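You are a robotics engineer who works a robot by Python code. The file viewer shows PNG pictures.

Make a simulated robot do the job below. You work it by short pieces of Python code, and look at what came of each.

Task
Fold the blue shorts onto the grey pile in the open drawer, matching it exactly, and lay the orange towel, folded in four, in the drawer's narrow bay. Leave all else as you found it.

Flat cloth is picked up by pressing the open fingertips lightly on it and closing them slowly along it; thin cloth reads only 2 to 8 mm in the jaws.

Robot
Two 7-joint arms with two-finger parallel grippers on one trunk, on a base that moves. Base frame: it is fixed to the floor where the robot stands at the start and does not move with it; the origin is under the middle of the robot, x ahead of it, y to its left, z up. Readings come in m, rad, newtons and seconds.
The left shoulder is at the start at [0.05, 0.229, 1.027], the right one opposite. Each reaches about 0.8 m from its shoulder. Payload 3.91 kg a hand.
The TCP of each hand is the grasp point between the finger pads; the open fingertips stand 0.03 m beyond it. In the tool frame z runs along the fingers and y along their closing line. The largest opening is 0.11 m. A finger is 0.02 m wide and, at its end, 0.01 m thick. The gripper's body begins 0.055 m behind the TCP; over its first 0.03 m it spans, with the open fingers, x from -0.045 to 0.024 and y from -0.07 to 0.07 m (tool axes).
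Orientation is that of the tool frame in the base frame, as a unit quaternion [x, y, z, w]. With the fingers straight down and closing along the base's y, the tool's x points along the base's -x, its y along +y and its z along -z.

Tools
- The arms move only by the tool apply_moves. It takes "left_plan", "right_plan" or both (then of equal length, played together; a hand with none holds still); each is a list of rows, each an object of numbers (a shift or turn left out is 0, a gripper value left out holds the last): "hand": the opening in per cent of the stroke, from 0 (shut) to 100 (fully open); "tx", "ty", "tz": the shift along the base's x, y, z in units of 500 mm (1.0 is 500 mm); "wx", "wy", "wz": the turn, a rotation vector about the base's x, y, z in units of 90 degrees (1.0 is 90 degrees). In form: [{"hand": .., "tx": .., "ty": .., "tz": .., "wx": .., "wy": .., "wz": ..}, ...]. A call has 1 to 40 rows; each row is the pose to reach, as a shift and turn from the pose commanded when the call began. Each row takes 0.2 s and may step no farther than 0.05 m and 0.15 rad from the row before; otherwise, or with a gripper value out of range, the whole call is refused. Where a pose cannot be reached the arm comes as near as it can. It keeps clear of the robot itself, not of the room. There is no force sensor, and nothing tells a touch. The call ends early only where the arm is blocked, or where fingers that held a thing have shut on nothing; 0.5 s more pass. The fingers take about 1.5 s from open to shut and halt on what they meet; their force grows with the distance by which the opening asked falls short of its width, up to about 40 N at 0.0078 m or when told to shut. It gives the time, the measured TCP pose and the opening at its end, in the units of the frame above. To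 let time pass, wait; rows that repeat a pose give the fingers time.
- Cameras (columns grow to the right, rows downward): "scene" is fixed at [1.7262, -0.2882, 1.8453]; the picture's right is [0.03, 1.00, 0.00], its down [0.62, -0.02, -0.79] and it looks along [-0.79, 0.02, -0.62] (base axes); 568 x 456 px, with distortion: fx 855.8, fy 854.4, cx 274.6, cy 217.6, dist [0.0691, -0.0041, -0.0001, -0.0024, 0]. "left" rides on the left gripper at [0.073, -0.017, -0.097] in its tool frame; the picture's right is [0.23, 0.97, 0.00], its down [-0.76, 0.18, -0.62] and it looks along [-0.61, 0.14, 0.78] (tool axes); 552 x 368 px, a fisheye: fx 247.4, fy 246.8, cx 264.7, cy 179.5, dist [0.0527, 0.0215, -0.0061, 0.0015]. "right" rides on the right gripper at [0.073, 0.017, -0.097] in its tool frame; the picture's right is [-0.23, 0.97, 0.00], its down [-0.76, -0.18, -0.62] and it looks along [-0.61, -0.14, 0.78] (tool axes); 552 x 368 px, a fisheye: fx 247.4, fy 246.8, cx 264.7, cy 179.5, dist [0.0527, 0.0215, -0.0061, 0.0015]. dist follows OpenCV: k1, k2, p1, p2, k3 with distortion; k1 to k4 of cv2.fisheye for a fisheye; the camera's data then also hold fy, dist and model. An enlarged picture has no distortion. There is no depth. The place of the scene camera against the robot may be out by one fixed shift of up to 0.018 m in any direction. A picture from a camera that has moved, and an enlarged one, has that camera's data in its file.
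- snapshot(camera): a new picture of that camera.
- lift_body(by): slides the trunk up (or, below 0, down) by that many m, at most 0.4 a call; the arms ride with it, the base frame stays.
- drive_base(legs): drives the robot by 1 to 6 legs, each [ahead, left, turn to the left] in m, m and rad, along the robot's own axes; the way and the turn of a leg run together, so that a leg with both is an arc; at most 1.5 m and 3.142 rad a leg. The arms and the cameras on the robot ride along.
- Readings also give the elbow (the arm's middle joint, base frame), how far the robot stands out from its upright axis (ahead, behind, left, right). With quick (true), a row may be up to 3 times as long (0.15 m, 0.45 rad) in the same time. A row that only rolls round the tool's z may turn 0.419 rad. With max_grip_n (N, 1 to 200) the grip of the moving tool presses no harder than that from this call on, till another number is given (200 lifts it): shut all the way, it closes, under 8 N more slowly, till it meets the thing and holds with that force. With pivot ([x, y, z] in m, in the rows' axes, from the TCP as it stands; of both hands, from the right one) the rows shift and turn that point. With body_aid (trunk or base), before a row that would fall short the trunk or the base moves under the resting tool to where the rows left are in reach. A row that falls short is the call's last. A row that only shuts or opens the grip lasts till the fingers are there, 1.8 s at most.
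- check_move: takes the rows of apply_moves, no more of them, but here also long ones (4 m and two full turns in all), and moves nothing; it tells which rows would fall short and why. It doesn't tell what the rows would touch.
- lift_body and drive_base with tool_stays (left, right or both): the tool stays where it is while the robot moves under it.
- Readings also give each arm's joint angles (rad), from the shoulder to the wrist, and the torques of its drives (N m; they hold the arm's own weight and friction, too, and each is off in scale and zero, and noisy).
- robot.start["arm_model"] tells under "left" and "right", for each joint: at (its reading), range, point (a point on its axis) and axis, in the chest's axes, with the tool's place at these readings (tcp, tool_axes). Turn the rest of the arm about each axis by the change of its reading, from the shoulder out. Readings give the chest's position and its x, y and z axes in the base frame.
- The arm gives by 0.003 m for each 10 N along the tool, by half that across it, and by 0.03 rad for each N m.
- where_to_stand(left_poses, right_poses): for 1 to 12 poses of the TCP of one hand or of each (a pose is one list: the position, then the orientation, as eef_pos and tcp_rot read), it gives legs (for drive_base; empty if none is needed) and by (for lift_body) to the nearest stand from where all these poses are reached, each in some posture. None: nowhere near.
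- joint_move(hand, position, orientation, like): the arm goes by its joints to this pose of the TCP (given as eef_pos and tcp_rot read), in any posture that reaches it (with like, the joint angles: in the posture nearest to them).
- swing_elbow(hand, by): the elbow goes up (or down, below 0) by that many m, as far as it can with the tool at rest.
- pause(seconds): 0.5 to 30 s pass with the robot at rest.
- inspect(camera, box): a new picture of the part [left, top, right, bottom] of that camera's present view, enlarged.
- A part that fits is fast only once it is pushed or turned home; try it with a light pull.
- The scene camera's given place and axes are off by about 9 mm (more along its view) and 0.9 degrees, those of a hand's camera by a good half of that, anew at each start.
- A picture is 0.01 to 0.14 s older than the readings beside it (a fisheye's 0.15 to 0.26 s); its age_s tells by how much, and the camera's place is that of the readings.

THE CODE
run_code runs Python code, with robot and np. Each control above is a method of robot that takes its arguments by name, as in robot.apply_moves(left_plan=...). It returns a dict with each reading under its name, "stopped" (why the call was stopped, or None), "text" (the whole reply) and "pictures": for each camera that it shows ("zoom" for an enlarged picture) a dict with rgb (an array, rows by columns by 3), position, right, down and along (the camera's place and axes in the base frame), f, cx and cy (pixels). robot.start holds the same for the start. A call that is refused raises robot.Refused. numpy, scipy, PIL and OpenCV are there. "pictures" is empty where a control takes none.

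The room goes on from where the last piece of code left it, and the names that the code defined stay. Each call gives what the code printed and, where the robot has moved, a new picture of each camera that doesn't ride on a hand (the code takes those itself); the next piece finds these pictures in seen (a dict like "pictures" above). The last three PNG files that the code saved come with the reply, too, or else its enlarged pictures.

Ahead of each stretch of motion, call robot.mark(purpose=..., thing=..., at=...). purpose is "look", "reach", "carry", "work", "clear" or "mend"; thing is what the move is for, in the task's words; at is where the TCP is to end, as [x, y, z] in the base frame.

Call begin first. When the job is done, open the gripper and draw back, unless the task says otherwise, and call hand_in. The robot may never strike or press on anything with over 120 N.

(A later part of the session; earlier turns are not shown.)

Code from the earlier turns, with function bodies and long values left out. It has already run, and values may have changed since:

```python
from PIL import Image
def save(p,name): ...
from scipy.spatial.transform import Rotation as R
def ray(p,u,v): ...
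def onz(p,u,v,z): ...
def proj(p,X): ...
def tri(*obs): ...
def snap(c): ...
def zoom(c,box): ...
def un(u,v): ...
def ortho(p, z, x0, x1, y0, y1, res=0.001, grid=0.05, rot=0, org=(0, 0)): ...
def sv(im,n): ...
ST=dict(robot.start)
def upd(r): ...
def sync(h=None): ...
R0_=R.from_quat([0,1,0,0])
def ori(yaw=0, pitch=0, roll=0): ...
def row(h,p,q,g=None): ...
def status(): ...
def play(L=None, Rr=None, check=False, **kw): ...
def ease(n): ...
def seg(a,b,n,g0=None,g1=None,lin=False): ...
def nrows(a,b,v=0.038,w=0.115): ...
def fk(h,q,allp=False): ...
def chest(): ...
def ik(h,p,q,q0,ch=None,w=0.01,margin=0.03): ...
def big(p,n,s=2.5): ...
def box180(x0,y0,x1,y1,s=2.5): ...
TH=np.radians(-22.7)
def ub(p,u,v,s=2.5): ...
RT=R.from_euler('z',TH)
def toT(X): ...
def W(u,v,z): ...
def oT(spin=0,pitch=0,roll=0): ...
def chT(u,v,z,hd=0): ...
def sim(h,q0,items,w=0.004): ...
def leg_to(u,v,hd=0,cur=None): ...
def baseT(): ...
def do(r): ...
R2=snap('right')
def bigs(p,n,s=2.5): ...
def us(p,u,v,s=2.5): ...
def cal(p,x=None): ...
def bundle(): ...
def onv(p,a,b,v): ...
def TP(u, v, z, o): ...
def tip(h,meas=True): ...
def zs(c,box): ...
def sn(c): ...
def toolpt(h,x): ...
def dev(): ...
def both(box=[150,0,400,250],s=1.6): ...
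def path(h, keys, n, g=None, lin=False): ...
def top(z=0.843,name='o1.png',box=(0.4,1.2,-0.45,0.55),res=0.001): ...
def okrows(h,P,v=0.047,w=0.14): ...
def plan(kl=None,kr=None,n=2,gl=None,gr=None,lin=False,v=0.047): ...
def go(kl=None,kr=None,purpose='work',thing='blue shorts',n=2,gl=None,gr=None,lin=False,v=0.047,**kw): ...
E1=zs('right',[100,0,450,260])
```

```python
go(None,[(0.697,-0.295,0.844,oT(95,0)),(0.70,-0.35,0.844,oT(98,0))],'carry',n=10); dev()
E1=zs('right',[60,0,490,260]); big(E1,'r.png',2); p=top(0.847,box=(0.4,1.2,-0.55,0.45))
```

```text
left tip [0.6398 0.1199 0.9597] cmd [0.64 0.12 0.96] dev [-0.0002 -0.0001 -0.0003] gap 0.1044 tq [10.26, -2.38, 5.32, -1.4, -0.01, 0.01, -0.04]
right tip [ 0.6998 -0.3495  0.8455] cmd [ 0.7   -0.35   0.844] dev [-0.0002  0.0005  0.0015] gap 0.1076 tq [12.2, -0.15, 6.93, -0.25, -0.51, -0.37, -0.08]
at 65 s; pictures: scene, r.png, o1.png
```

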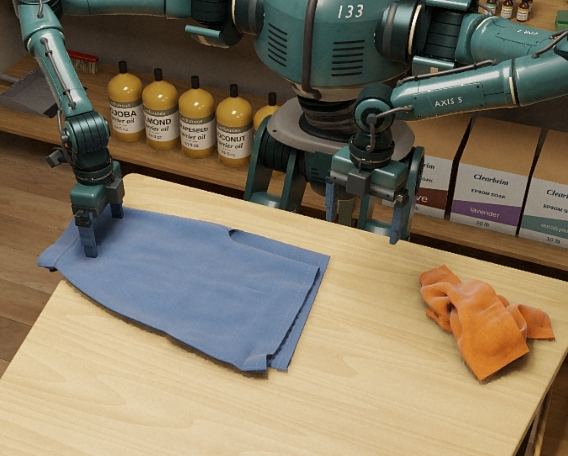

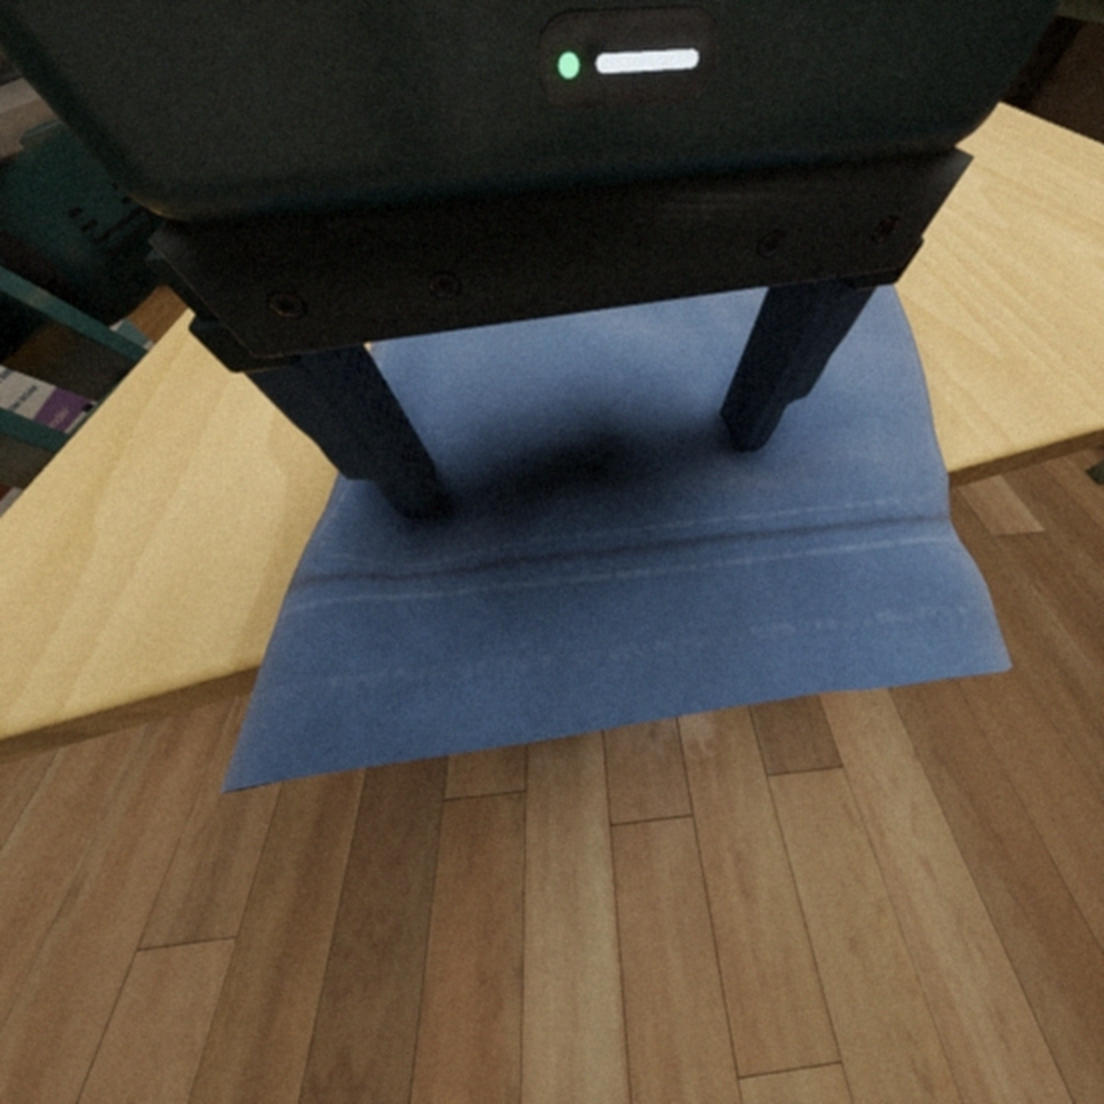

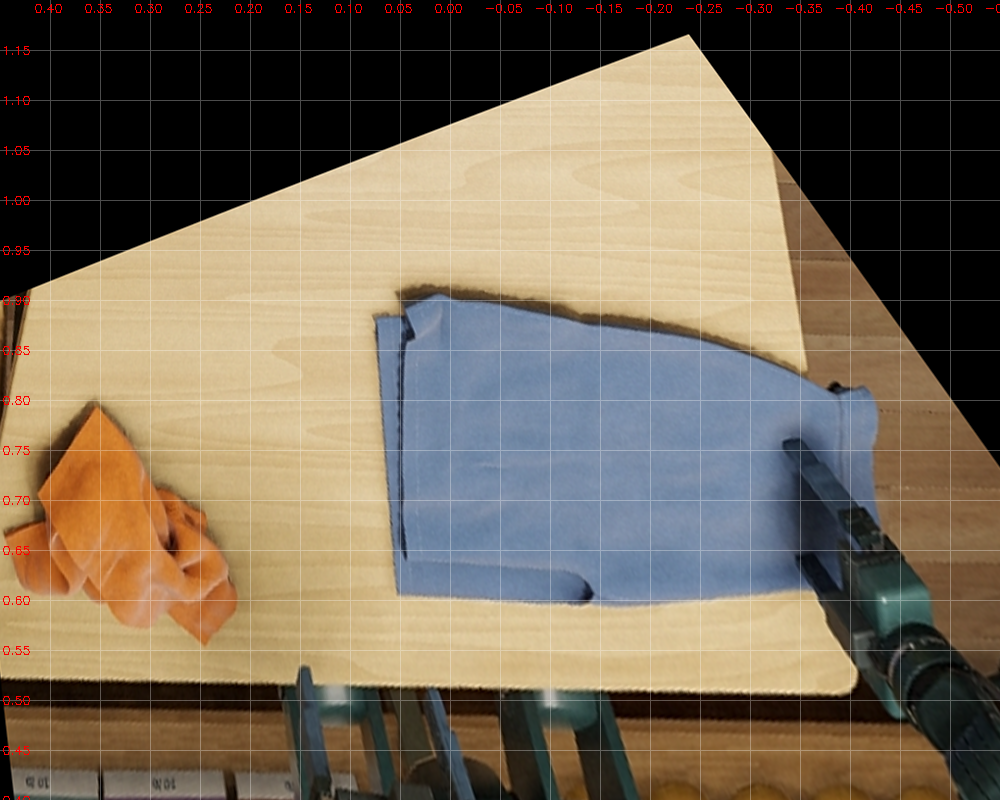

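```python
go(None,[(0.701,-0.361,0.844,oT(98,0))],'carry',n=2)
def oH(hd,spin,pitch,roll=0): return R.from_euler('z',hd,degrees=True)*oT(spin,pitch,roll)
def rel(a,l,z,b=None):
    (u,v),hd=baseT() if b is None else b
    c,s=np.cos(np.radians(hd)),np.sin(np.radians(hd)); return (u+c*a-s*l,v+s*a+c*l,z)
kl=[(*rel(0.40,0.08,0.97),oT(-90,65))]
kr=[(0.70,-0.35,0.89,oT(97,5)),(0.70,-0.27,0.95,oT(93,35)),(*rel(0.40,-0.08,0.97),oT(90,65))]
PL,PR=plan(kl,kr); print(len(PL)); r=play(PL,PR,check=True)
for zc in [1.18]:
    ch=chT(0,0,zc)
    for h,s in [('left',1),('right',-1)]:
        sim(h,ST[h+'_joint angles'],[(ch,toT(TP(a,s*0.07,z,oT(-90*s,pt))[0]),oT(-90*s,pt)) for a,z,pt in [(0.40,0.97,65),(0.39,0.845,78),(0.45,0.84,78),(0.52,1.05,55),(0.52,1.33,45),(0.40,1.25,30),(0.25,1.03,10),(0.42,0.77,-35)]])
```

```text
16
right hand would fall short: row 11, 12, 13, 14, 15, 16 (row 11: joint 4 at its end (1 is at the shoulder); short by 0.02 m and 0.087 rad; another posture of the arm reaches the last pose; with body_aid the robot looks for a place from which the rows are in reach)
left [0.3728 0.07   0.9827] [ 2.027 -0.069 -2.413  2.437  0.588 -1.69   1.181] 0.0 0.0 elb [0.33 0.19 1.3 ]
left [0.3607 0.07   0.8512] [ 1.068  0.296 -2.282  2.042 -0.452 -1.977  0.56 ] 0.0 0.0 elb [0.31 0.3  1.02]
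left [0.4207 0.07   0.8462] [ 1.136  0.325 -2.231  1.922 -0.386 -1.788  0.587] 0.0 0.0 elb [0.32 0.31 1.04]
left [0.4954 0.07   1.0672] [ 1.596  0.536 -1.611  2.131  0.616 -1.57   0.041] 0.0 0.0 elb [0.33 0.37 1.19]
left [0.4988 0.07   1.3512] [ 2.045  0.348 -1.158  1.538  1.257 -1.851 -0.487] 0.0 0.0 elb [0.31 0.32 1.32]
left [0.385 0.07  1.276] [ 2.016  0.429 -1.133  1.897  1.635 -1.977 -0.106] 0.0 0.0 elb [0.31 0.34 1.31]
left [0.2448 0.07   1.0595] [ 1.676  0.433 -1.346  2.48   1.688 -1.741  0.479] 0.0 0.0 elb [0.34 0.34 1.21]
left [0.4372 0.07   0.7946] [ 1.126  0.147 -1.544  0.876  1.665 -1.714 -0.833] 0.0 0.0 elb [0.33 0.25 1.05]
right [ 0.3728 -0.07    0.9827] [ 1.364  0.407 -1.944  2.436  0.078 -1.977  0.373] 0.0 0.0 elb [ 0.33 -0.33  1.11]
right [ 0.3607 -0.07    0.8512] [ 1.068  0.296 -2.281  2.042 -0.452 -1.977  0.56 ] 0.0 0.0 elb [ 0.31 -0.3   1.02]
right [ 0.4207 -0.07    0.8462] [ 1.136  0.325 -2.23   1.922 -0.386 -1.788  0.587] 0.0 0.0 elb [ 0.32 -0.31  1.04]
right [ 0.4954 -0.07    1.0672] [ 1.597  0.536 -1.611  2.13   0.616 -1.57   0.041] 0.0 0.0 elb [ 0.33 -0.37  1.19]
right [ 0.4988 -0.07    1.3512] [ 2.045  0.347 -1.158  1.537  1.256 -1.851 -0.487] 0.0 0.0 elb [ 0.31 -0.32  1.32]
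right [ 0.385 -0.07   1.276] [ 2.016  0.429 -1.133  1.896  1.635 -1.977 -0.106] 0.0 0.0 elb [ 0.31 -0.34  1.31]
right [ 0.2448 -0.07    1.0595] [ 1.676  0.432 -1.346  2.479  1.688 -1.741  0.479] 0.0 0.0 elb [ 0.34 -0.34  1.21]
right [ 0.4372 -0.07    0.7946] [ 1.126  0.147 -1.545  0.875  1.665 -1.714 -0.833] 0.0 0.0 elb [ 0.33 -0.25  1.05]
at 66 s; pictures: scene
```

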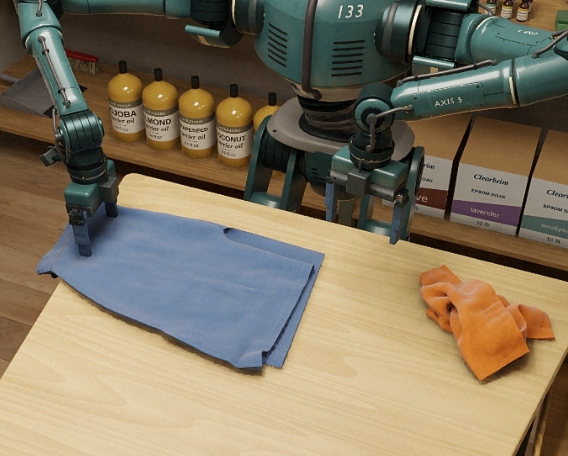

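```python
def oE(h,hd,pitch,conv=8):
    # edge-grasp orientation: closing in the vertical plane, cameras outside, fingers converging by conv
    s=1 if h=='left' else -1
    return R.from_euler('z',hd,degrees=True)*RT*R.from_euler('y',-pitch,degrees=True)*R.from_euler('x',-s*conv,degrees=True)*R.from_euler('z',-90*s,degrees=True)*R0_
print(RT.inv().apply(oE('left',0,90).apply([0,0,1])),RT.inv().apply(oE('left',0,90).apply([1,0,0])),RT.inv().apply(oE('right',0,90).apply([0,0,1])))
kl=[(*rel(0.45,0.085,0.97),oE('left',0,55))]
kr=[(0.705,-0.355,0.895,oT(97,5)),(0.735,-0.26,0.95,oE('right',0,30,4)),(*rel(0.45,-0.085,0.97),oE('right',0,55))]
go(kl,kr,'reach',gl=[95,65],gr=[100,100,80,65]); status()
def legs_to(wps):
    cur=list(ST['robot x, y, heading']); out=[]
    for u,v,hd in wps:
        out.append(leg_to(u,v,hd,cur)); t=W(u,v,0); cur=[t[0],t[1],TH+np.radians(hd)]
    return out
def trace(legs):
    x,y,h=ST['robot x, y, heading']; pts=[]
    for a,l,t in legs:
        for i in range(50):
            h+=t/100; x+=(a*np.cos(h)-l*np.sin(h))/50; y+=(a*np.sin(h)+l*np.cos(h))/50; h+=t/100
            pts.append([*toT([x,y,0])[:2],np.degrees(h-TH)])
    return np.array(pts)
lg=legs_to([(0.12,-0.45,10),(0.42,-0.83,70),(0.765,-0.875,96)]); T=trace(lg); print(np.round(lg,3)); print(T[::15].round(2), np.hypot(T[:,0]-0.505,T[:,1]+0.41).min())
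```

```text
[ 9.90268069e-01 -1.39173101e-01 -1.11022302e-16] [ 1.39173101e-01  9.90268069e-01 -2.22044605e-16] [ 9.90268069e-01  1.39173101e-01 -1.94289029e-16]
left [ 0.6898 -0.246   0.9872] cmd [ 0.6897 -0.2462  0.987 ] rot err 0.005 gap 0.0714 q [1.895, 0.489, -2.257, 2.368, 0.389, -1.323, 0.621] elbow [0.6949, 0.0481, 1.261]
right [ 0.6219 -0.4103  0.9875] cmd [ 0.6216 -0.411   0.987 ] rot err 0.003 gap 0.0704 q [1.607, 0.648, -1.974, 2.372, 0.33, -1.426, 0.344] elbow [0.3919, -0.6519, 1.185]
base [0.2622, -0.1661, -0.392] chest [0.2604, -0.163, 1.183] out [0.48, 0.3, 0.43, 0.47] t 70.2
[[-0.221 -0.38   0.17 ]
 [-0.015 -0.507  1.047]
 [-0.003 -0.351  0.454]]
[[ 3.000e-01 -6.000e-02  4.400e-01]
 [ 2.400e-01 -1.800e-01  3.360e+00]
 [ 1.800e-01 -3.000e-01  6.290e+00]
 [ 1.300e-01 -4.200e-01  9.220e+00]
 [ 1.500e-01 -5.600e-01  2.320e+01]
 [ 2.300e-01 -6.900e-01  4.120e+01]
 [ 3.400e-01 -7.900e-01  5.920e+01]
 [ 4.600e-01 -8.400e-01  7.312e+01]
 [ 5.600e-01 -8.700e-01  8.092e+01]
 [ 6.700e-01 -8.800e-01  8.872e+01]] 0.3411059219655971
at 70 s; pictures: scene
```

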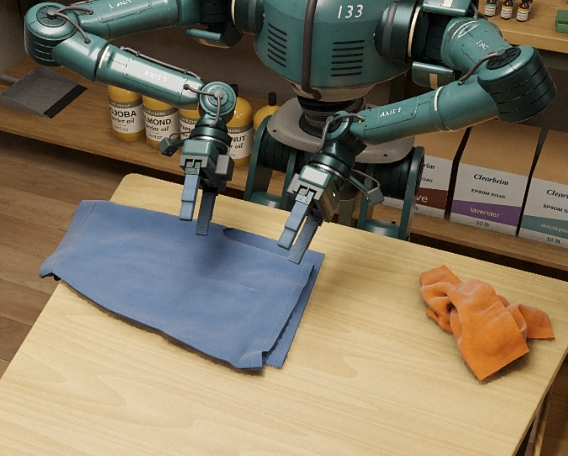

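```python
p=top(0.847,box=(0.4,1.2,-0.55,0.45)); F0=zs('scene',[0,170,200,330]); bigs(F0,'z1.png',2)
robot.mark(purpose='reach',thing='blue shorts',at=list(W(0.715,-0.42,0.86)))
lg=legs_to([(0.12,-0.45,10),(0.42,-0.83,70),(0.755,-0.875,95)])
do(robot.drive_base(legs=lg)); print(baseT()); dev()
a,b=both([60,0,490,300],s=1.3)
```

```text
STOPPED stopped in leg 3: the robot was blocked (the scanner: something stands in the base's way); the commanded pose is now the measured one
(array([ 0.6258, -0.8867]), np.float64(85.78))
left tip [ 0.5788 -0.429   0.9702] cmd [ 0.5788 -0.429   0.9702] dev [0. 0. 0.] gap 0.0714 tq [11.95, -1.04, 4.59, -0.53, -0.59, -0.4, -0.03]
right tip [ 0.7482 -0.442   0.9704] cmd [ 0.7482 -0.442   0.9704] dev [0. 0. 0.] gap 0.0704 tq [13.48, -0.13, 7.45, 1.11, -1.12, -0.26, 0.0]
at 85 s; pictures: scene, o1.png, z1.png, both.png
```

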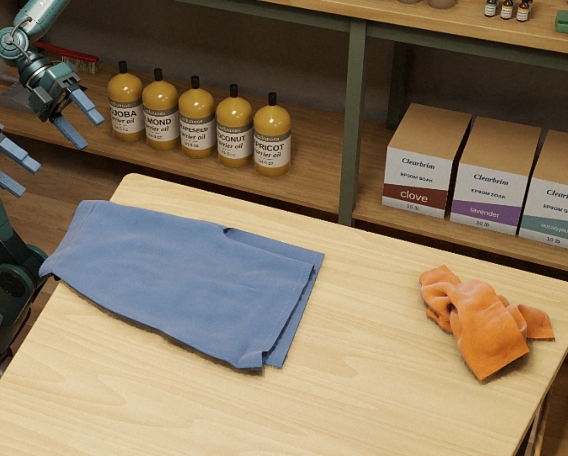

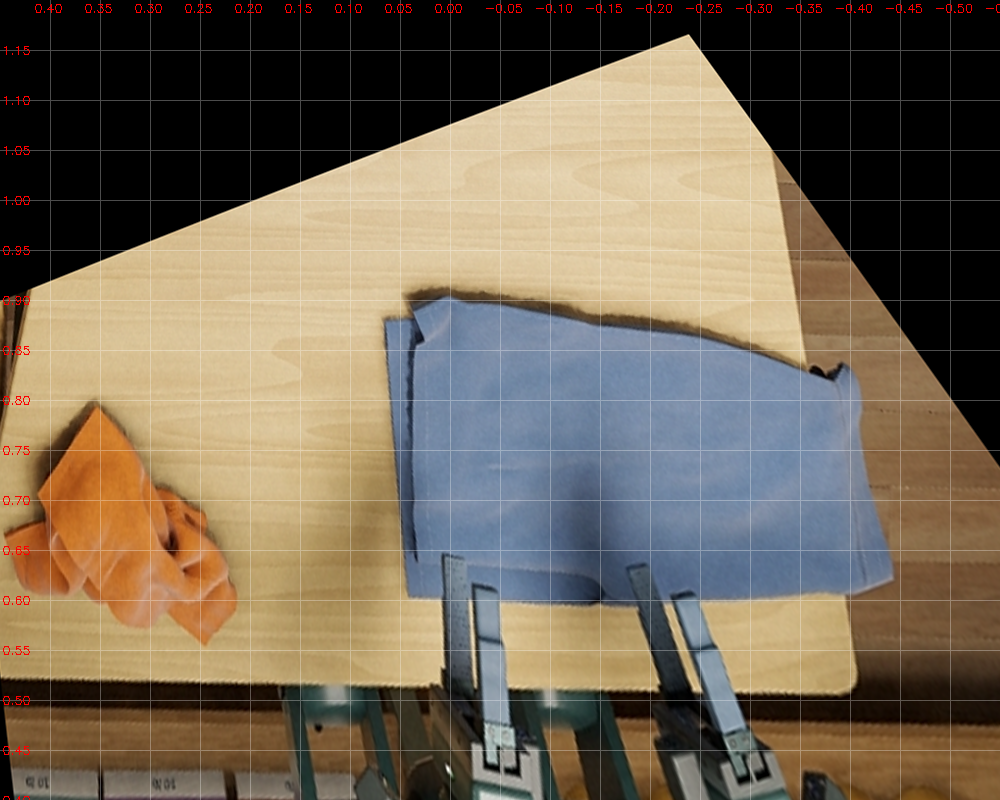

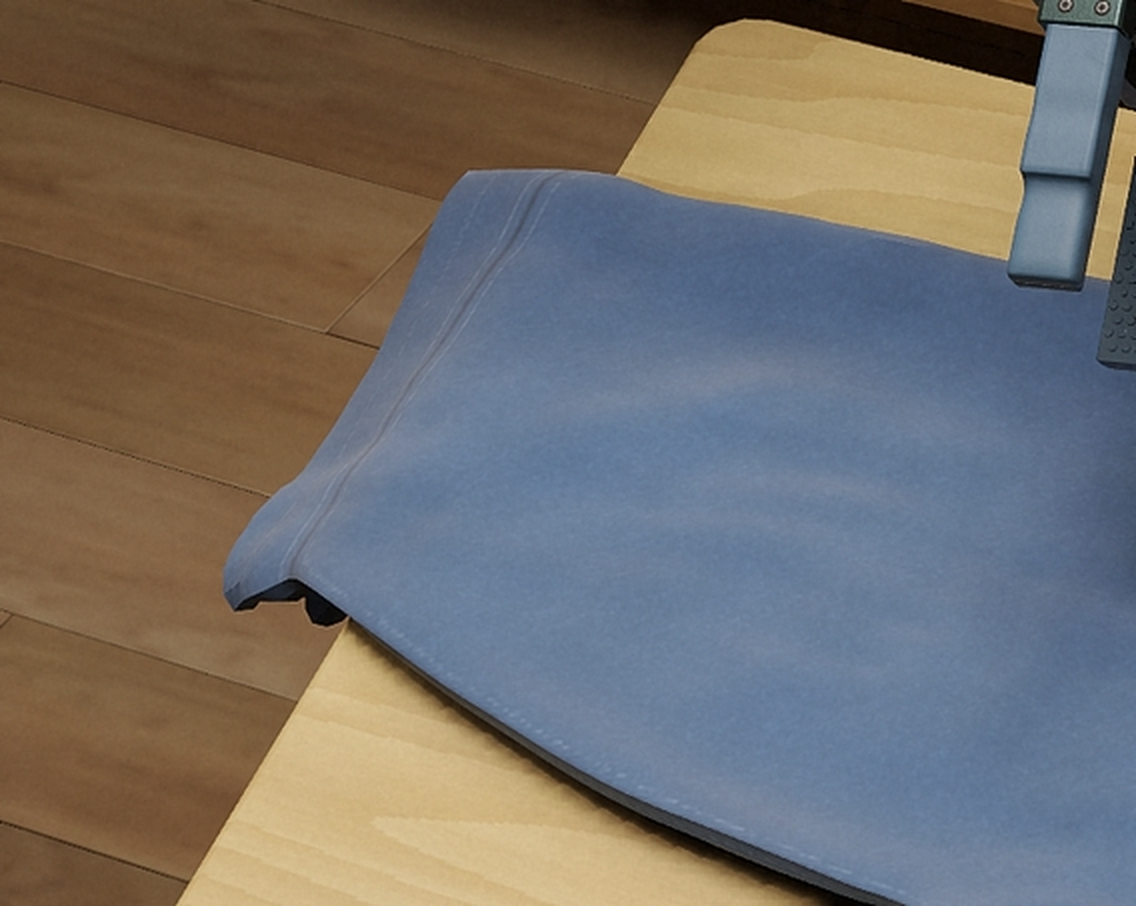

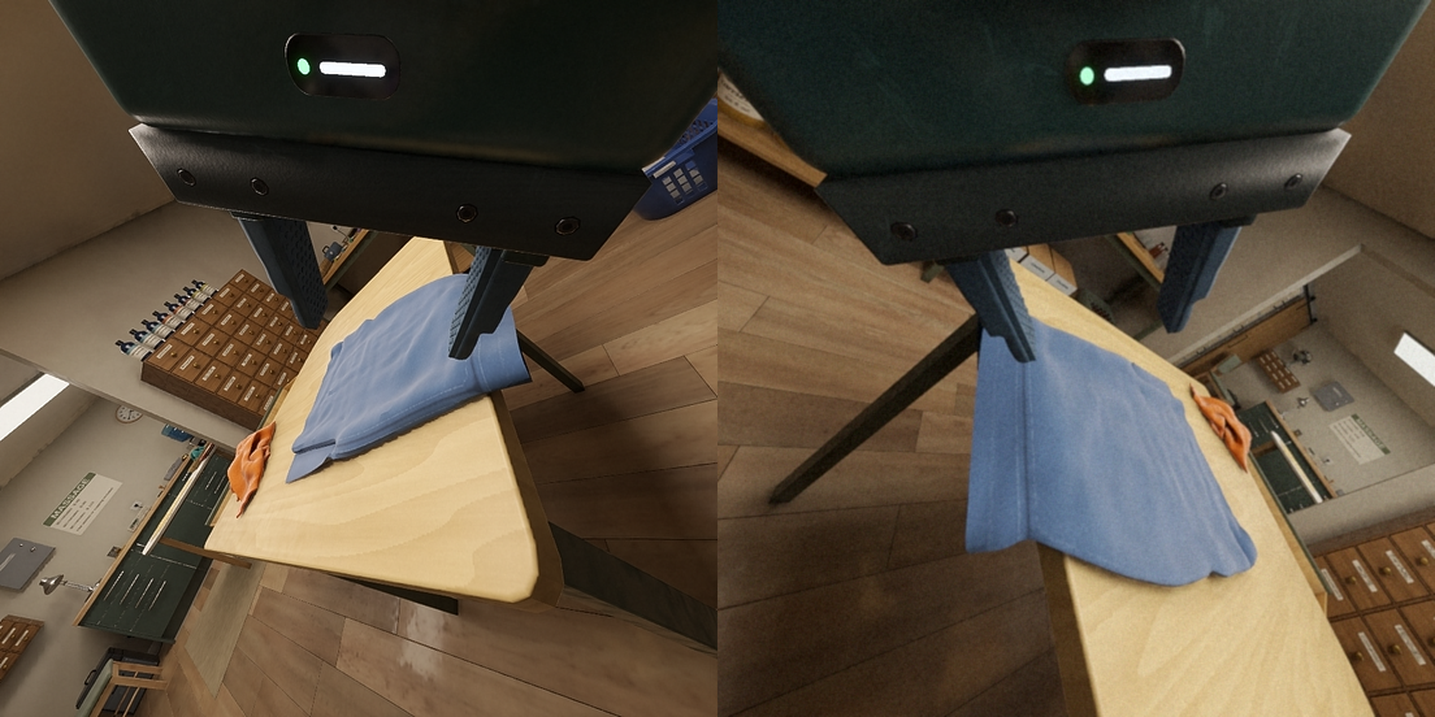

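```python
G1=zs('left',[40,60,200,220]); G2=zs('right',[290,10,450,170]); big(G1,'l.png',2); big(G2,'r.png',2); G3=zs('scene',[20,180,140,300]); bigs(G3,'z1.png',2)
```

```text
at 85 s; pictures: l.png, r.png, z1.png
```

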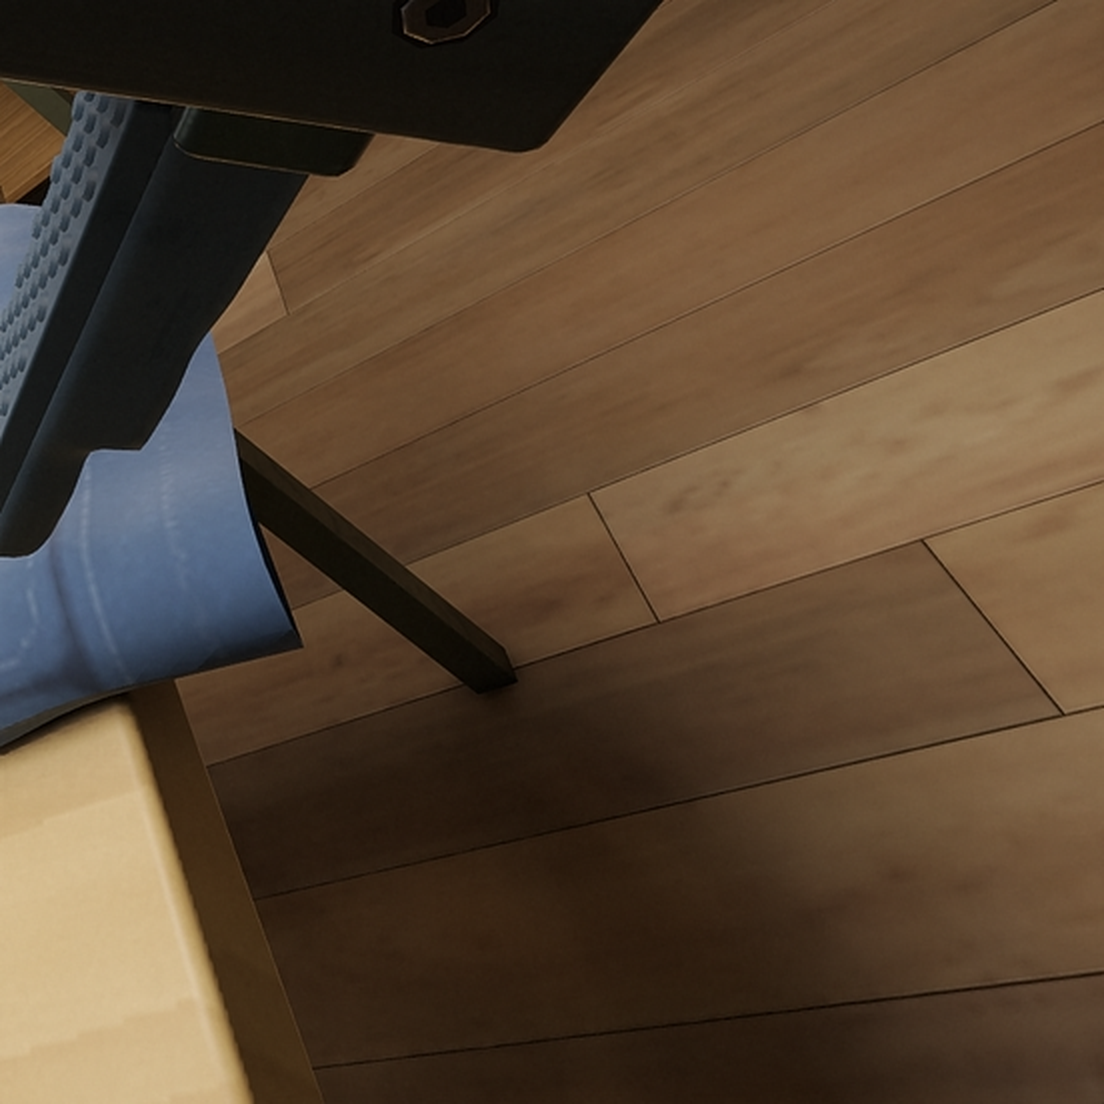

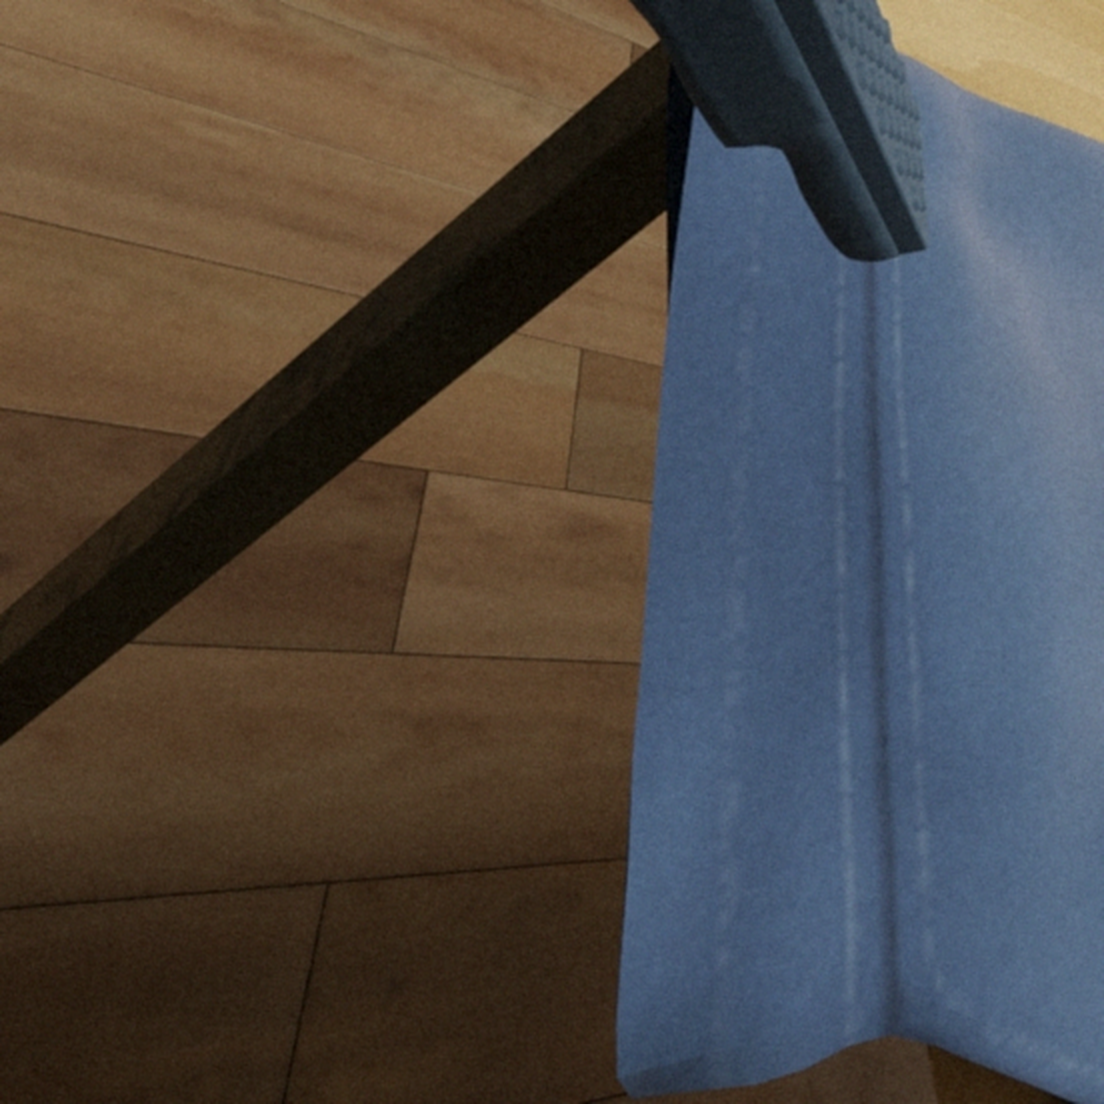

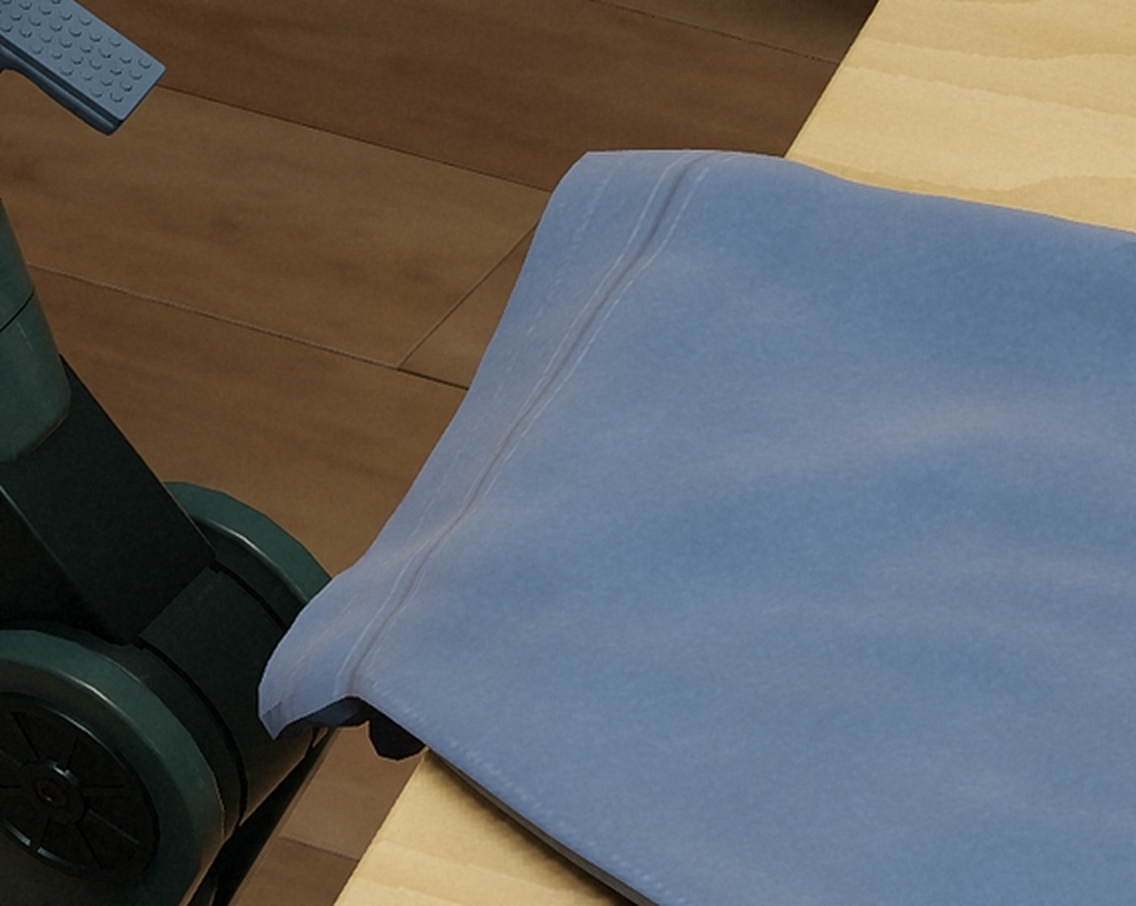

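```python
for nm,o in [('near corner',(ub(G1,300,642,2),us(G3,588,153,2))),('far corner',(ub(G2,630,1093,2),us(G3,275,738,2))),('far seam',(ub(G2,893,1035,2),us(G3,352,695,2)))]:
    X,e=tri(*o); print(nm,toT(X),e)
print('edge',toT(onz(*ub(G1,135,705,2),0.838)),toT(onz(*ub(G1,245,1090,2),0.838)),toT(onz(*us(G3,428,752,2),0.838)),toT(onz(*us(G3,790,158,2),0.838)))
HD=97
kl=[(0.625,-0.485,0.91,oE('left',91,68)),(0.642,-0.468,0.832,oE('left',HD,80))]
kr=[(0.77,-0.48,0.91,oE('right',91,68)),(0.78,-0.455,0.826,oE('right',HD,80))]
PL,PR=plan(kl,kr); r=play(PL,PR,check=True)
```

```text
near corner [ 0.6168 -0.4414  0.8434] [0.0027, 0.0027]
far corner [ 0.8087 -0.4144  0.8164] [0.003, 0.003]
far seam [ 0.8118 -0.3871  0.8412] [0.0025, 0.0025]
edge [ 0.619  -0.3997  0.838 ] [ 0.5503 -0.41    0.838 ] [ 0.8223 -0.3626  0.838 ] [ 0.5955 -0.3986  0.838 ]
every row is in reach
at 85 s; pictures: scene
```

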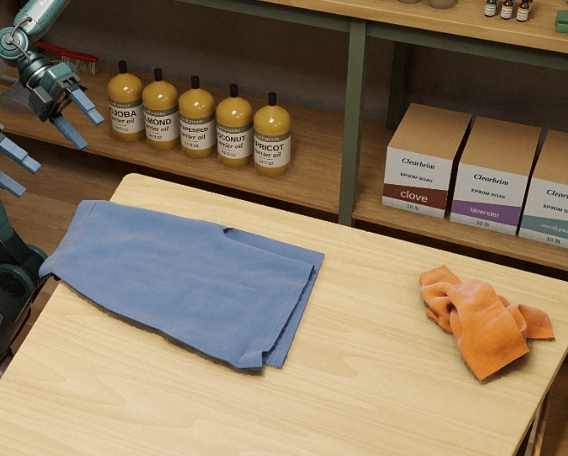

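```python
go(kl,kr,'reach',gl=[65,75],gr=[65,85]); dev()
def side(h,box=[100,0,450,300]):
    p=zs(h,box); im=np.rot90(p['rgb'],1 if h=='left' else -1); return p,im
def sides(box=[100,0,450,300],s=1.3):
    a,ia=side('left',box); b,ib=side('right',box); im=np.concatenate([ia,ib],1)
    Image.fromarray(im).resize((int(im.shape[1]*s),int(im.shape[0]*s)),Image.LANCZOS).save('both.png'); return a,b
a,b=sides(); G3=zs('scene',[0,180,140,300]); bigs(G3,'z1.png',2)
```

```text
left tip [ 0.6419 -0.4686  0.8321] cmd [ 0.642 -0.468  0.832] dev [-0.0001 -0.0006  0.0001] gap 0.0824 tq [10.69, -2.77, 4.06, 1.05, -0.45, -0.55, -0.05]
right tip [ 0.7801 -0.4558  0.8262] cmd [ 0.78  -0.455  0.826] dev [ 0.0001 -0.0008  0.0002] gap 0.0934 tq [11.69, 2.03, 6.02, 3.96, -1.0, -0.68, -0.03]
at 87 s; pictures: scene, both.png, z1.png
```

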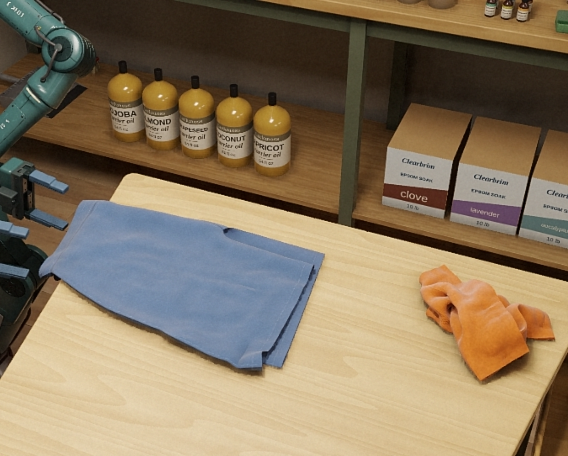

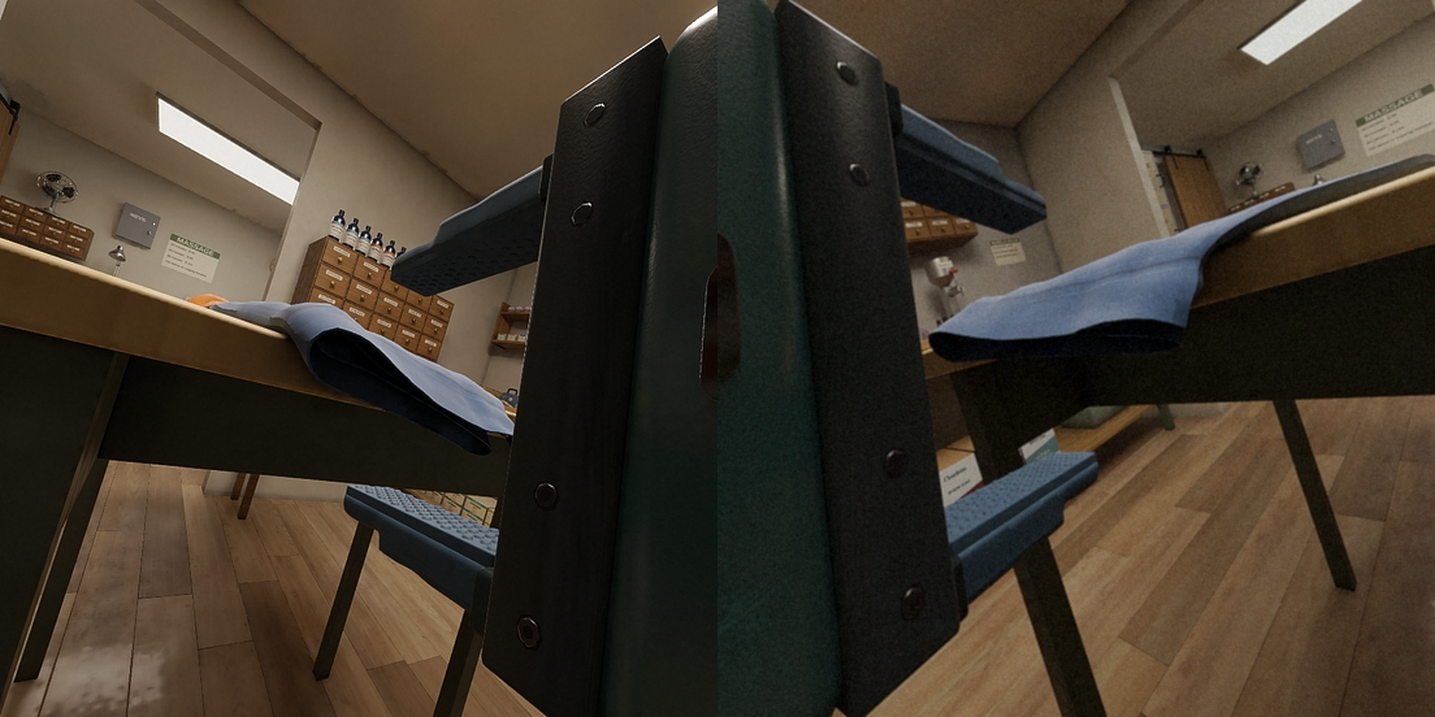

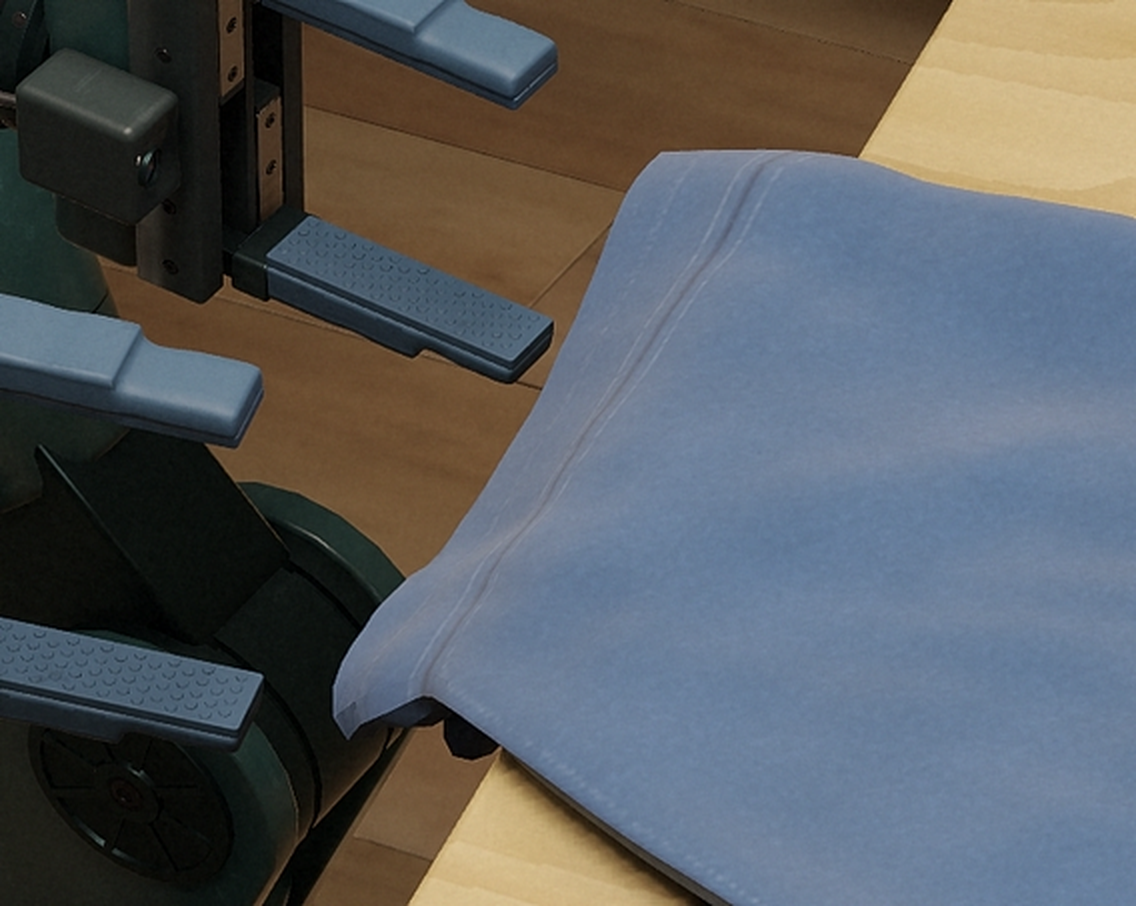

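```python
oL=oE('left',HD,80); oR=oE('right',HD,80)
go([(0.639,-0.402,0.833,oL)],[(0.777,-0.376,0.828,oR)],'reach',n=4); dev()
a,b=sides()
```

```text
left tip [ 0.6393 -0.4015  0.8329] cmd [ 0.639 -0.402  0.833] dev [ 0.0003  0.0005 -0.0001] gap 0.0824 tq [11.27, -1.57, 4.53, 0.78, -0.82, -0.42, -0.02]
right tip [ 0.777  -0.3754  0.8283] cmd [ 0.777 -0.376  0.828] dev [0.     0.0006 0.0003] gap 0.0934 tq [14.37, 1.62, 7.52, 2.28, -0.88, -0.66, 0.0]
at 88 s; pictures: scene, both.png
```

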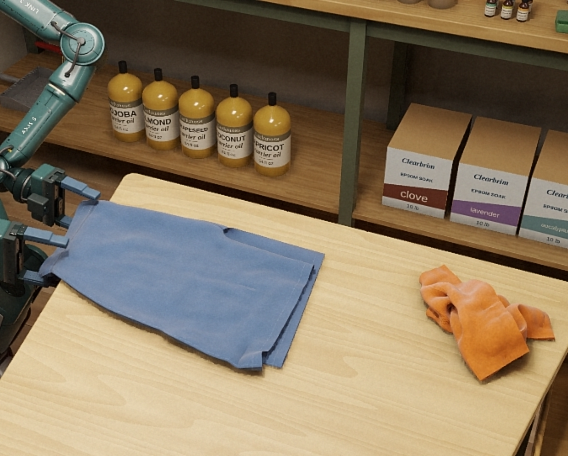

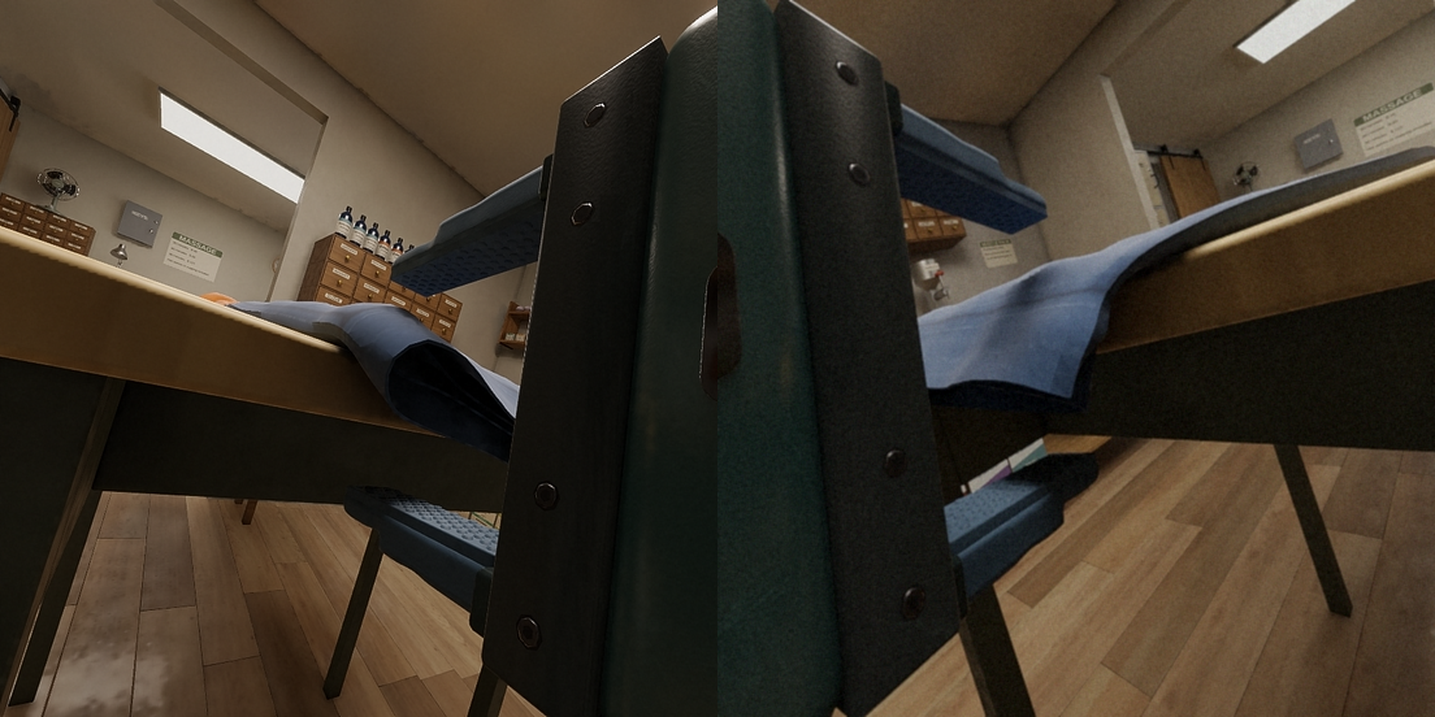

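```python
go([(0.639,-0.402,0.837,oL),(0.6393,-0.405,0.843,oL)],[(0.777,-0.378,0.834,oR),(0.7785,-0.389,0.843,oR)],'reach',n=9,gl=[75,0],gr=[85,0],lin=True); dev()
a,b=sides(); G3=zs('scene',[0,180,140,300]); bigs(G3,'z1.png',2)
```

```text
left tip [ 0.6398 -0.4047  0.8437] cmd [ 0.6393 -0.405   0.843 ] dev [0.0005 0.0003 0.0007] gap 0.0054 tq [9.98, -0.43, 4.56, 1.47, -0.15, -0.42, -0.13]
right tip [ 0.778  -0.3887  0.8434] cmd [ 0.7785 -0.389   0.843 ] dev [-0.0005  0.0003  0.0004] gap 0.0064 tq [13.31, 2.76, 6.33, 2.6, -0.59, -1.01, -0.09]
at 90 s; pictures: scene, both.png, z1.png
```

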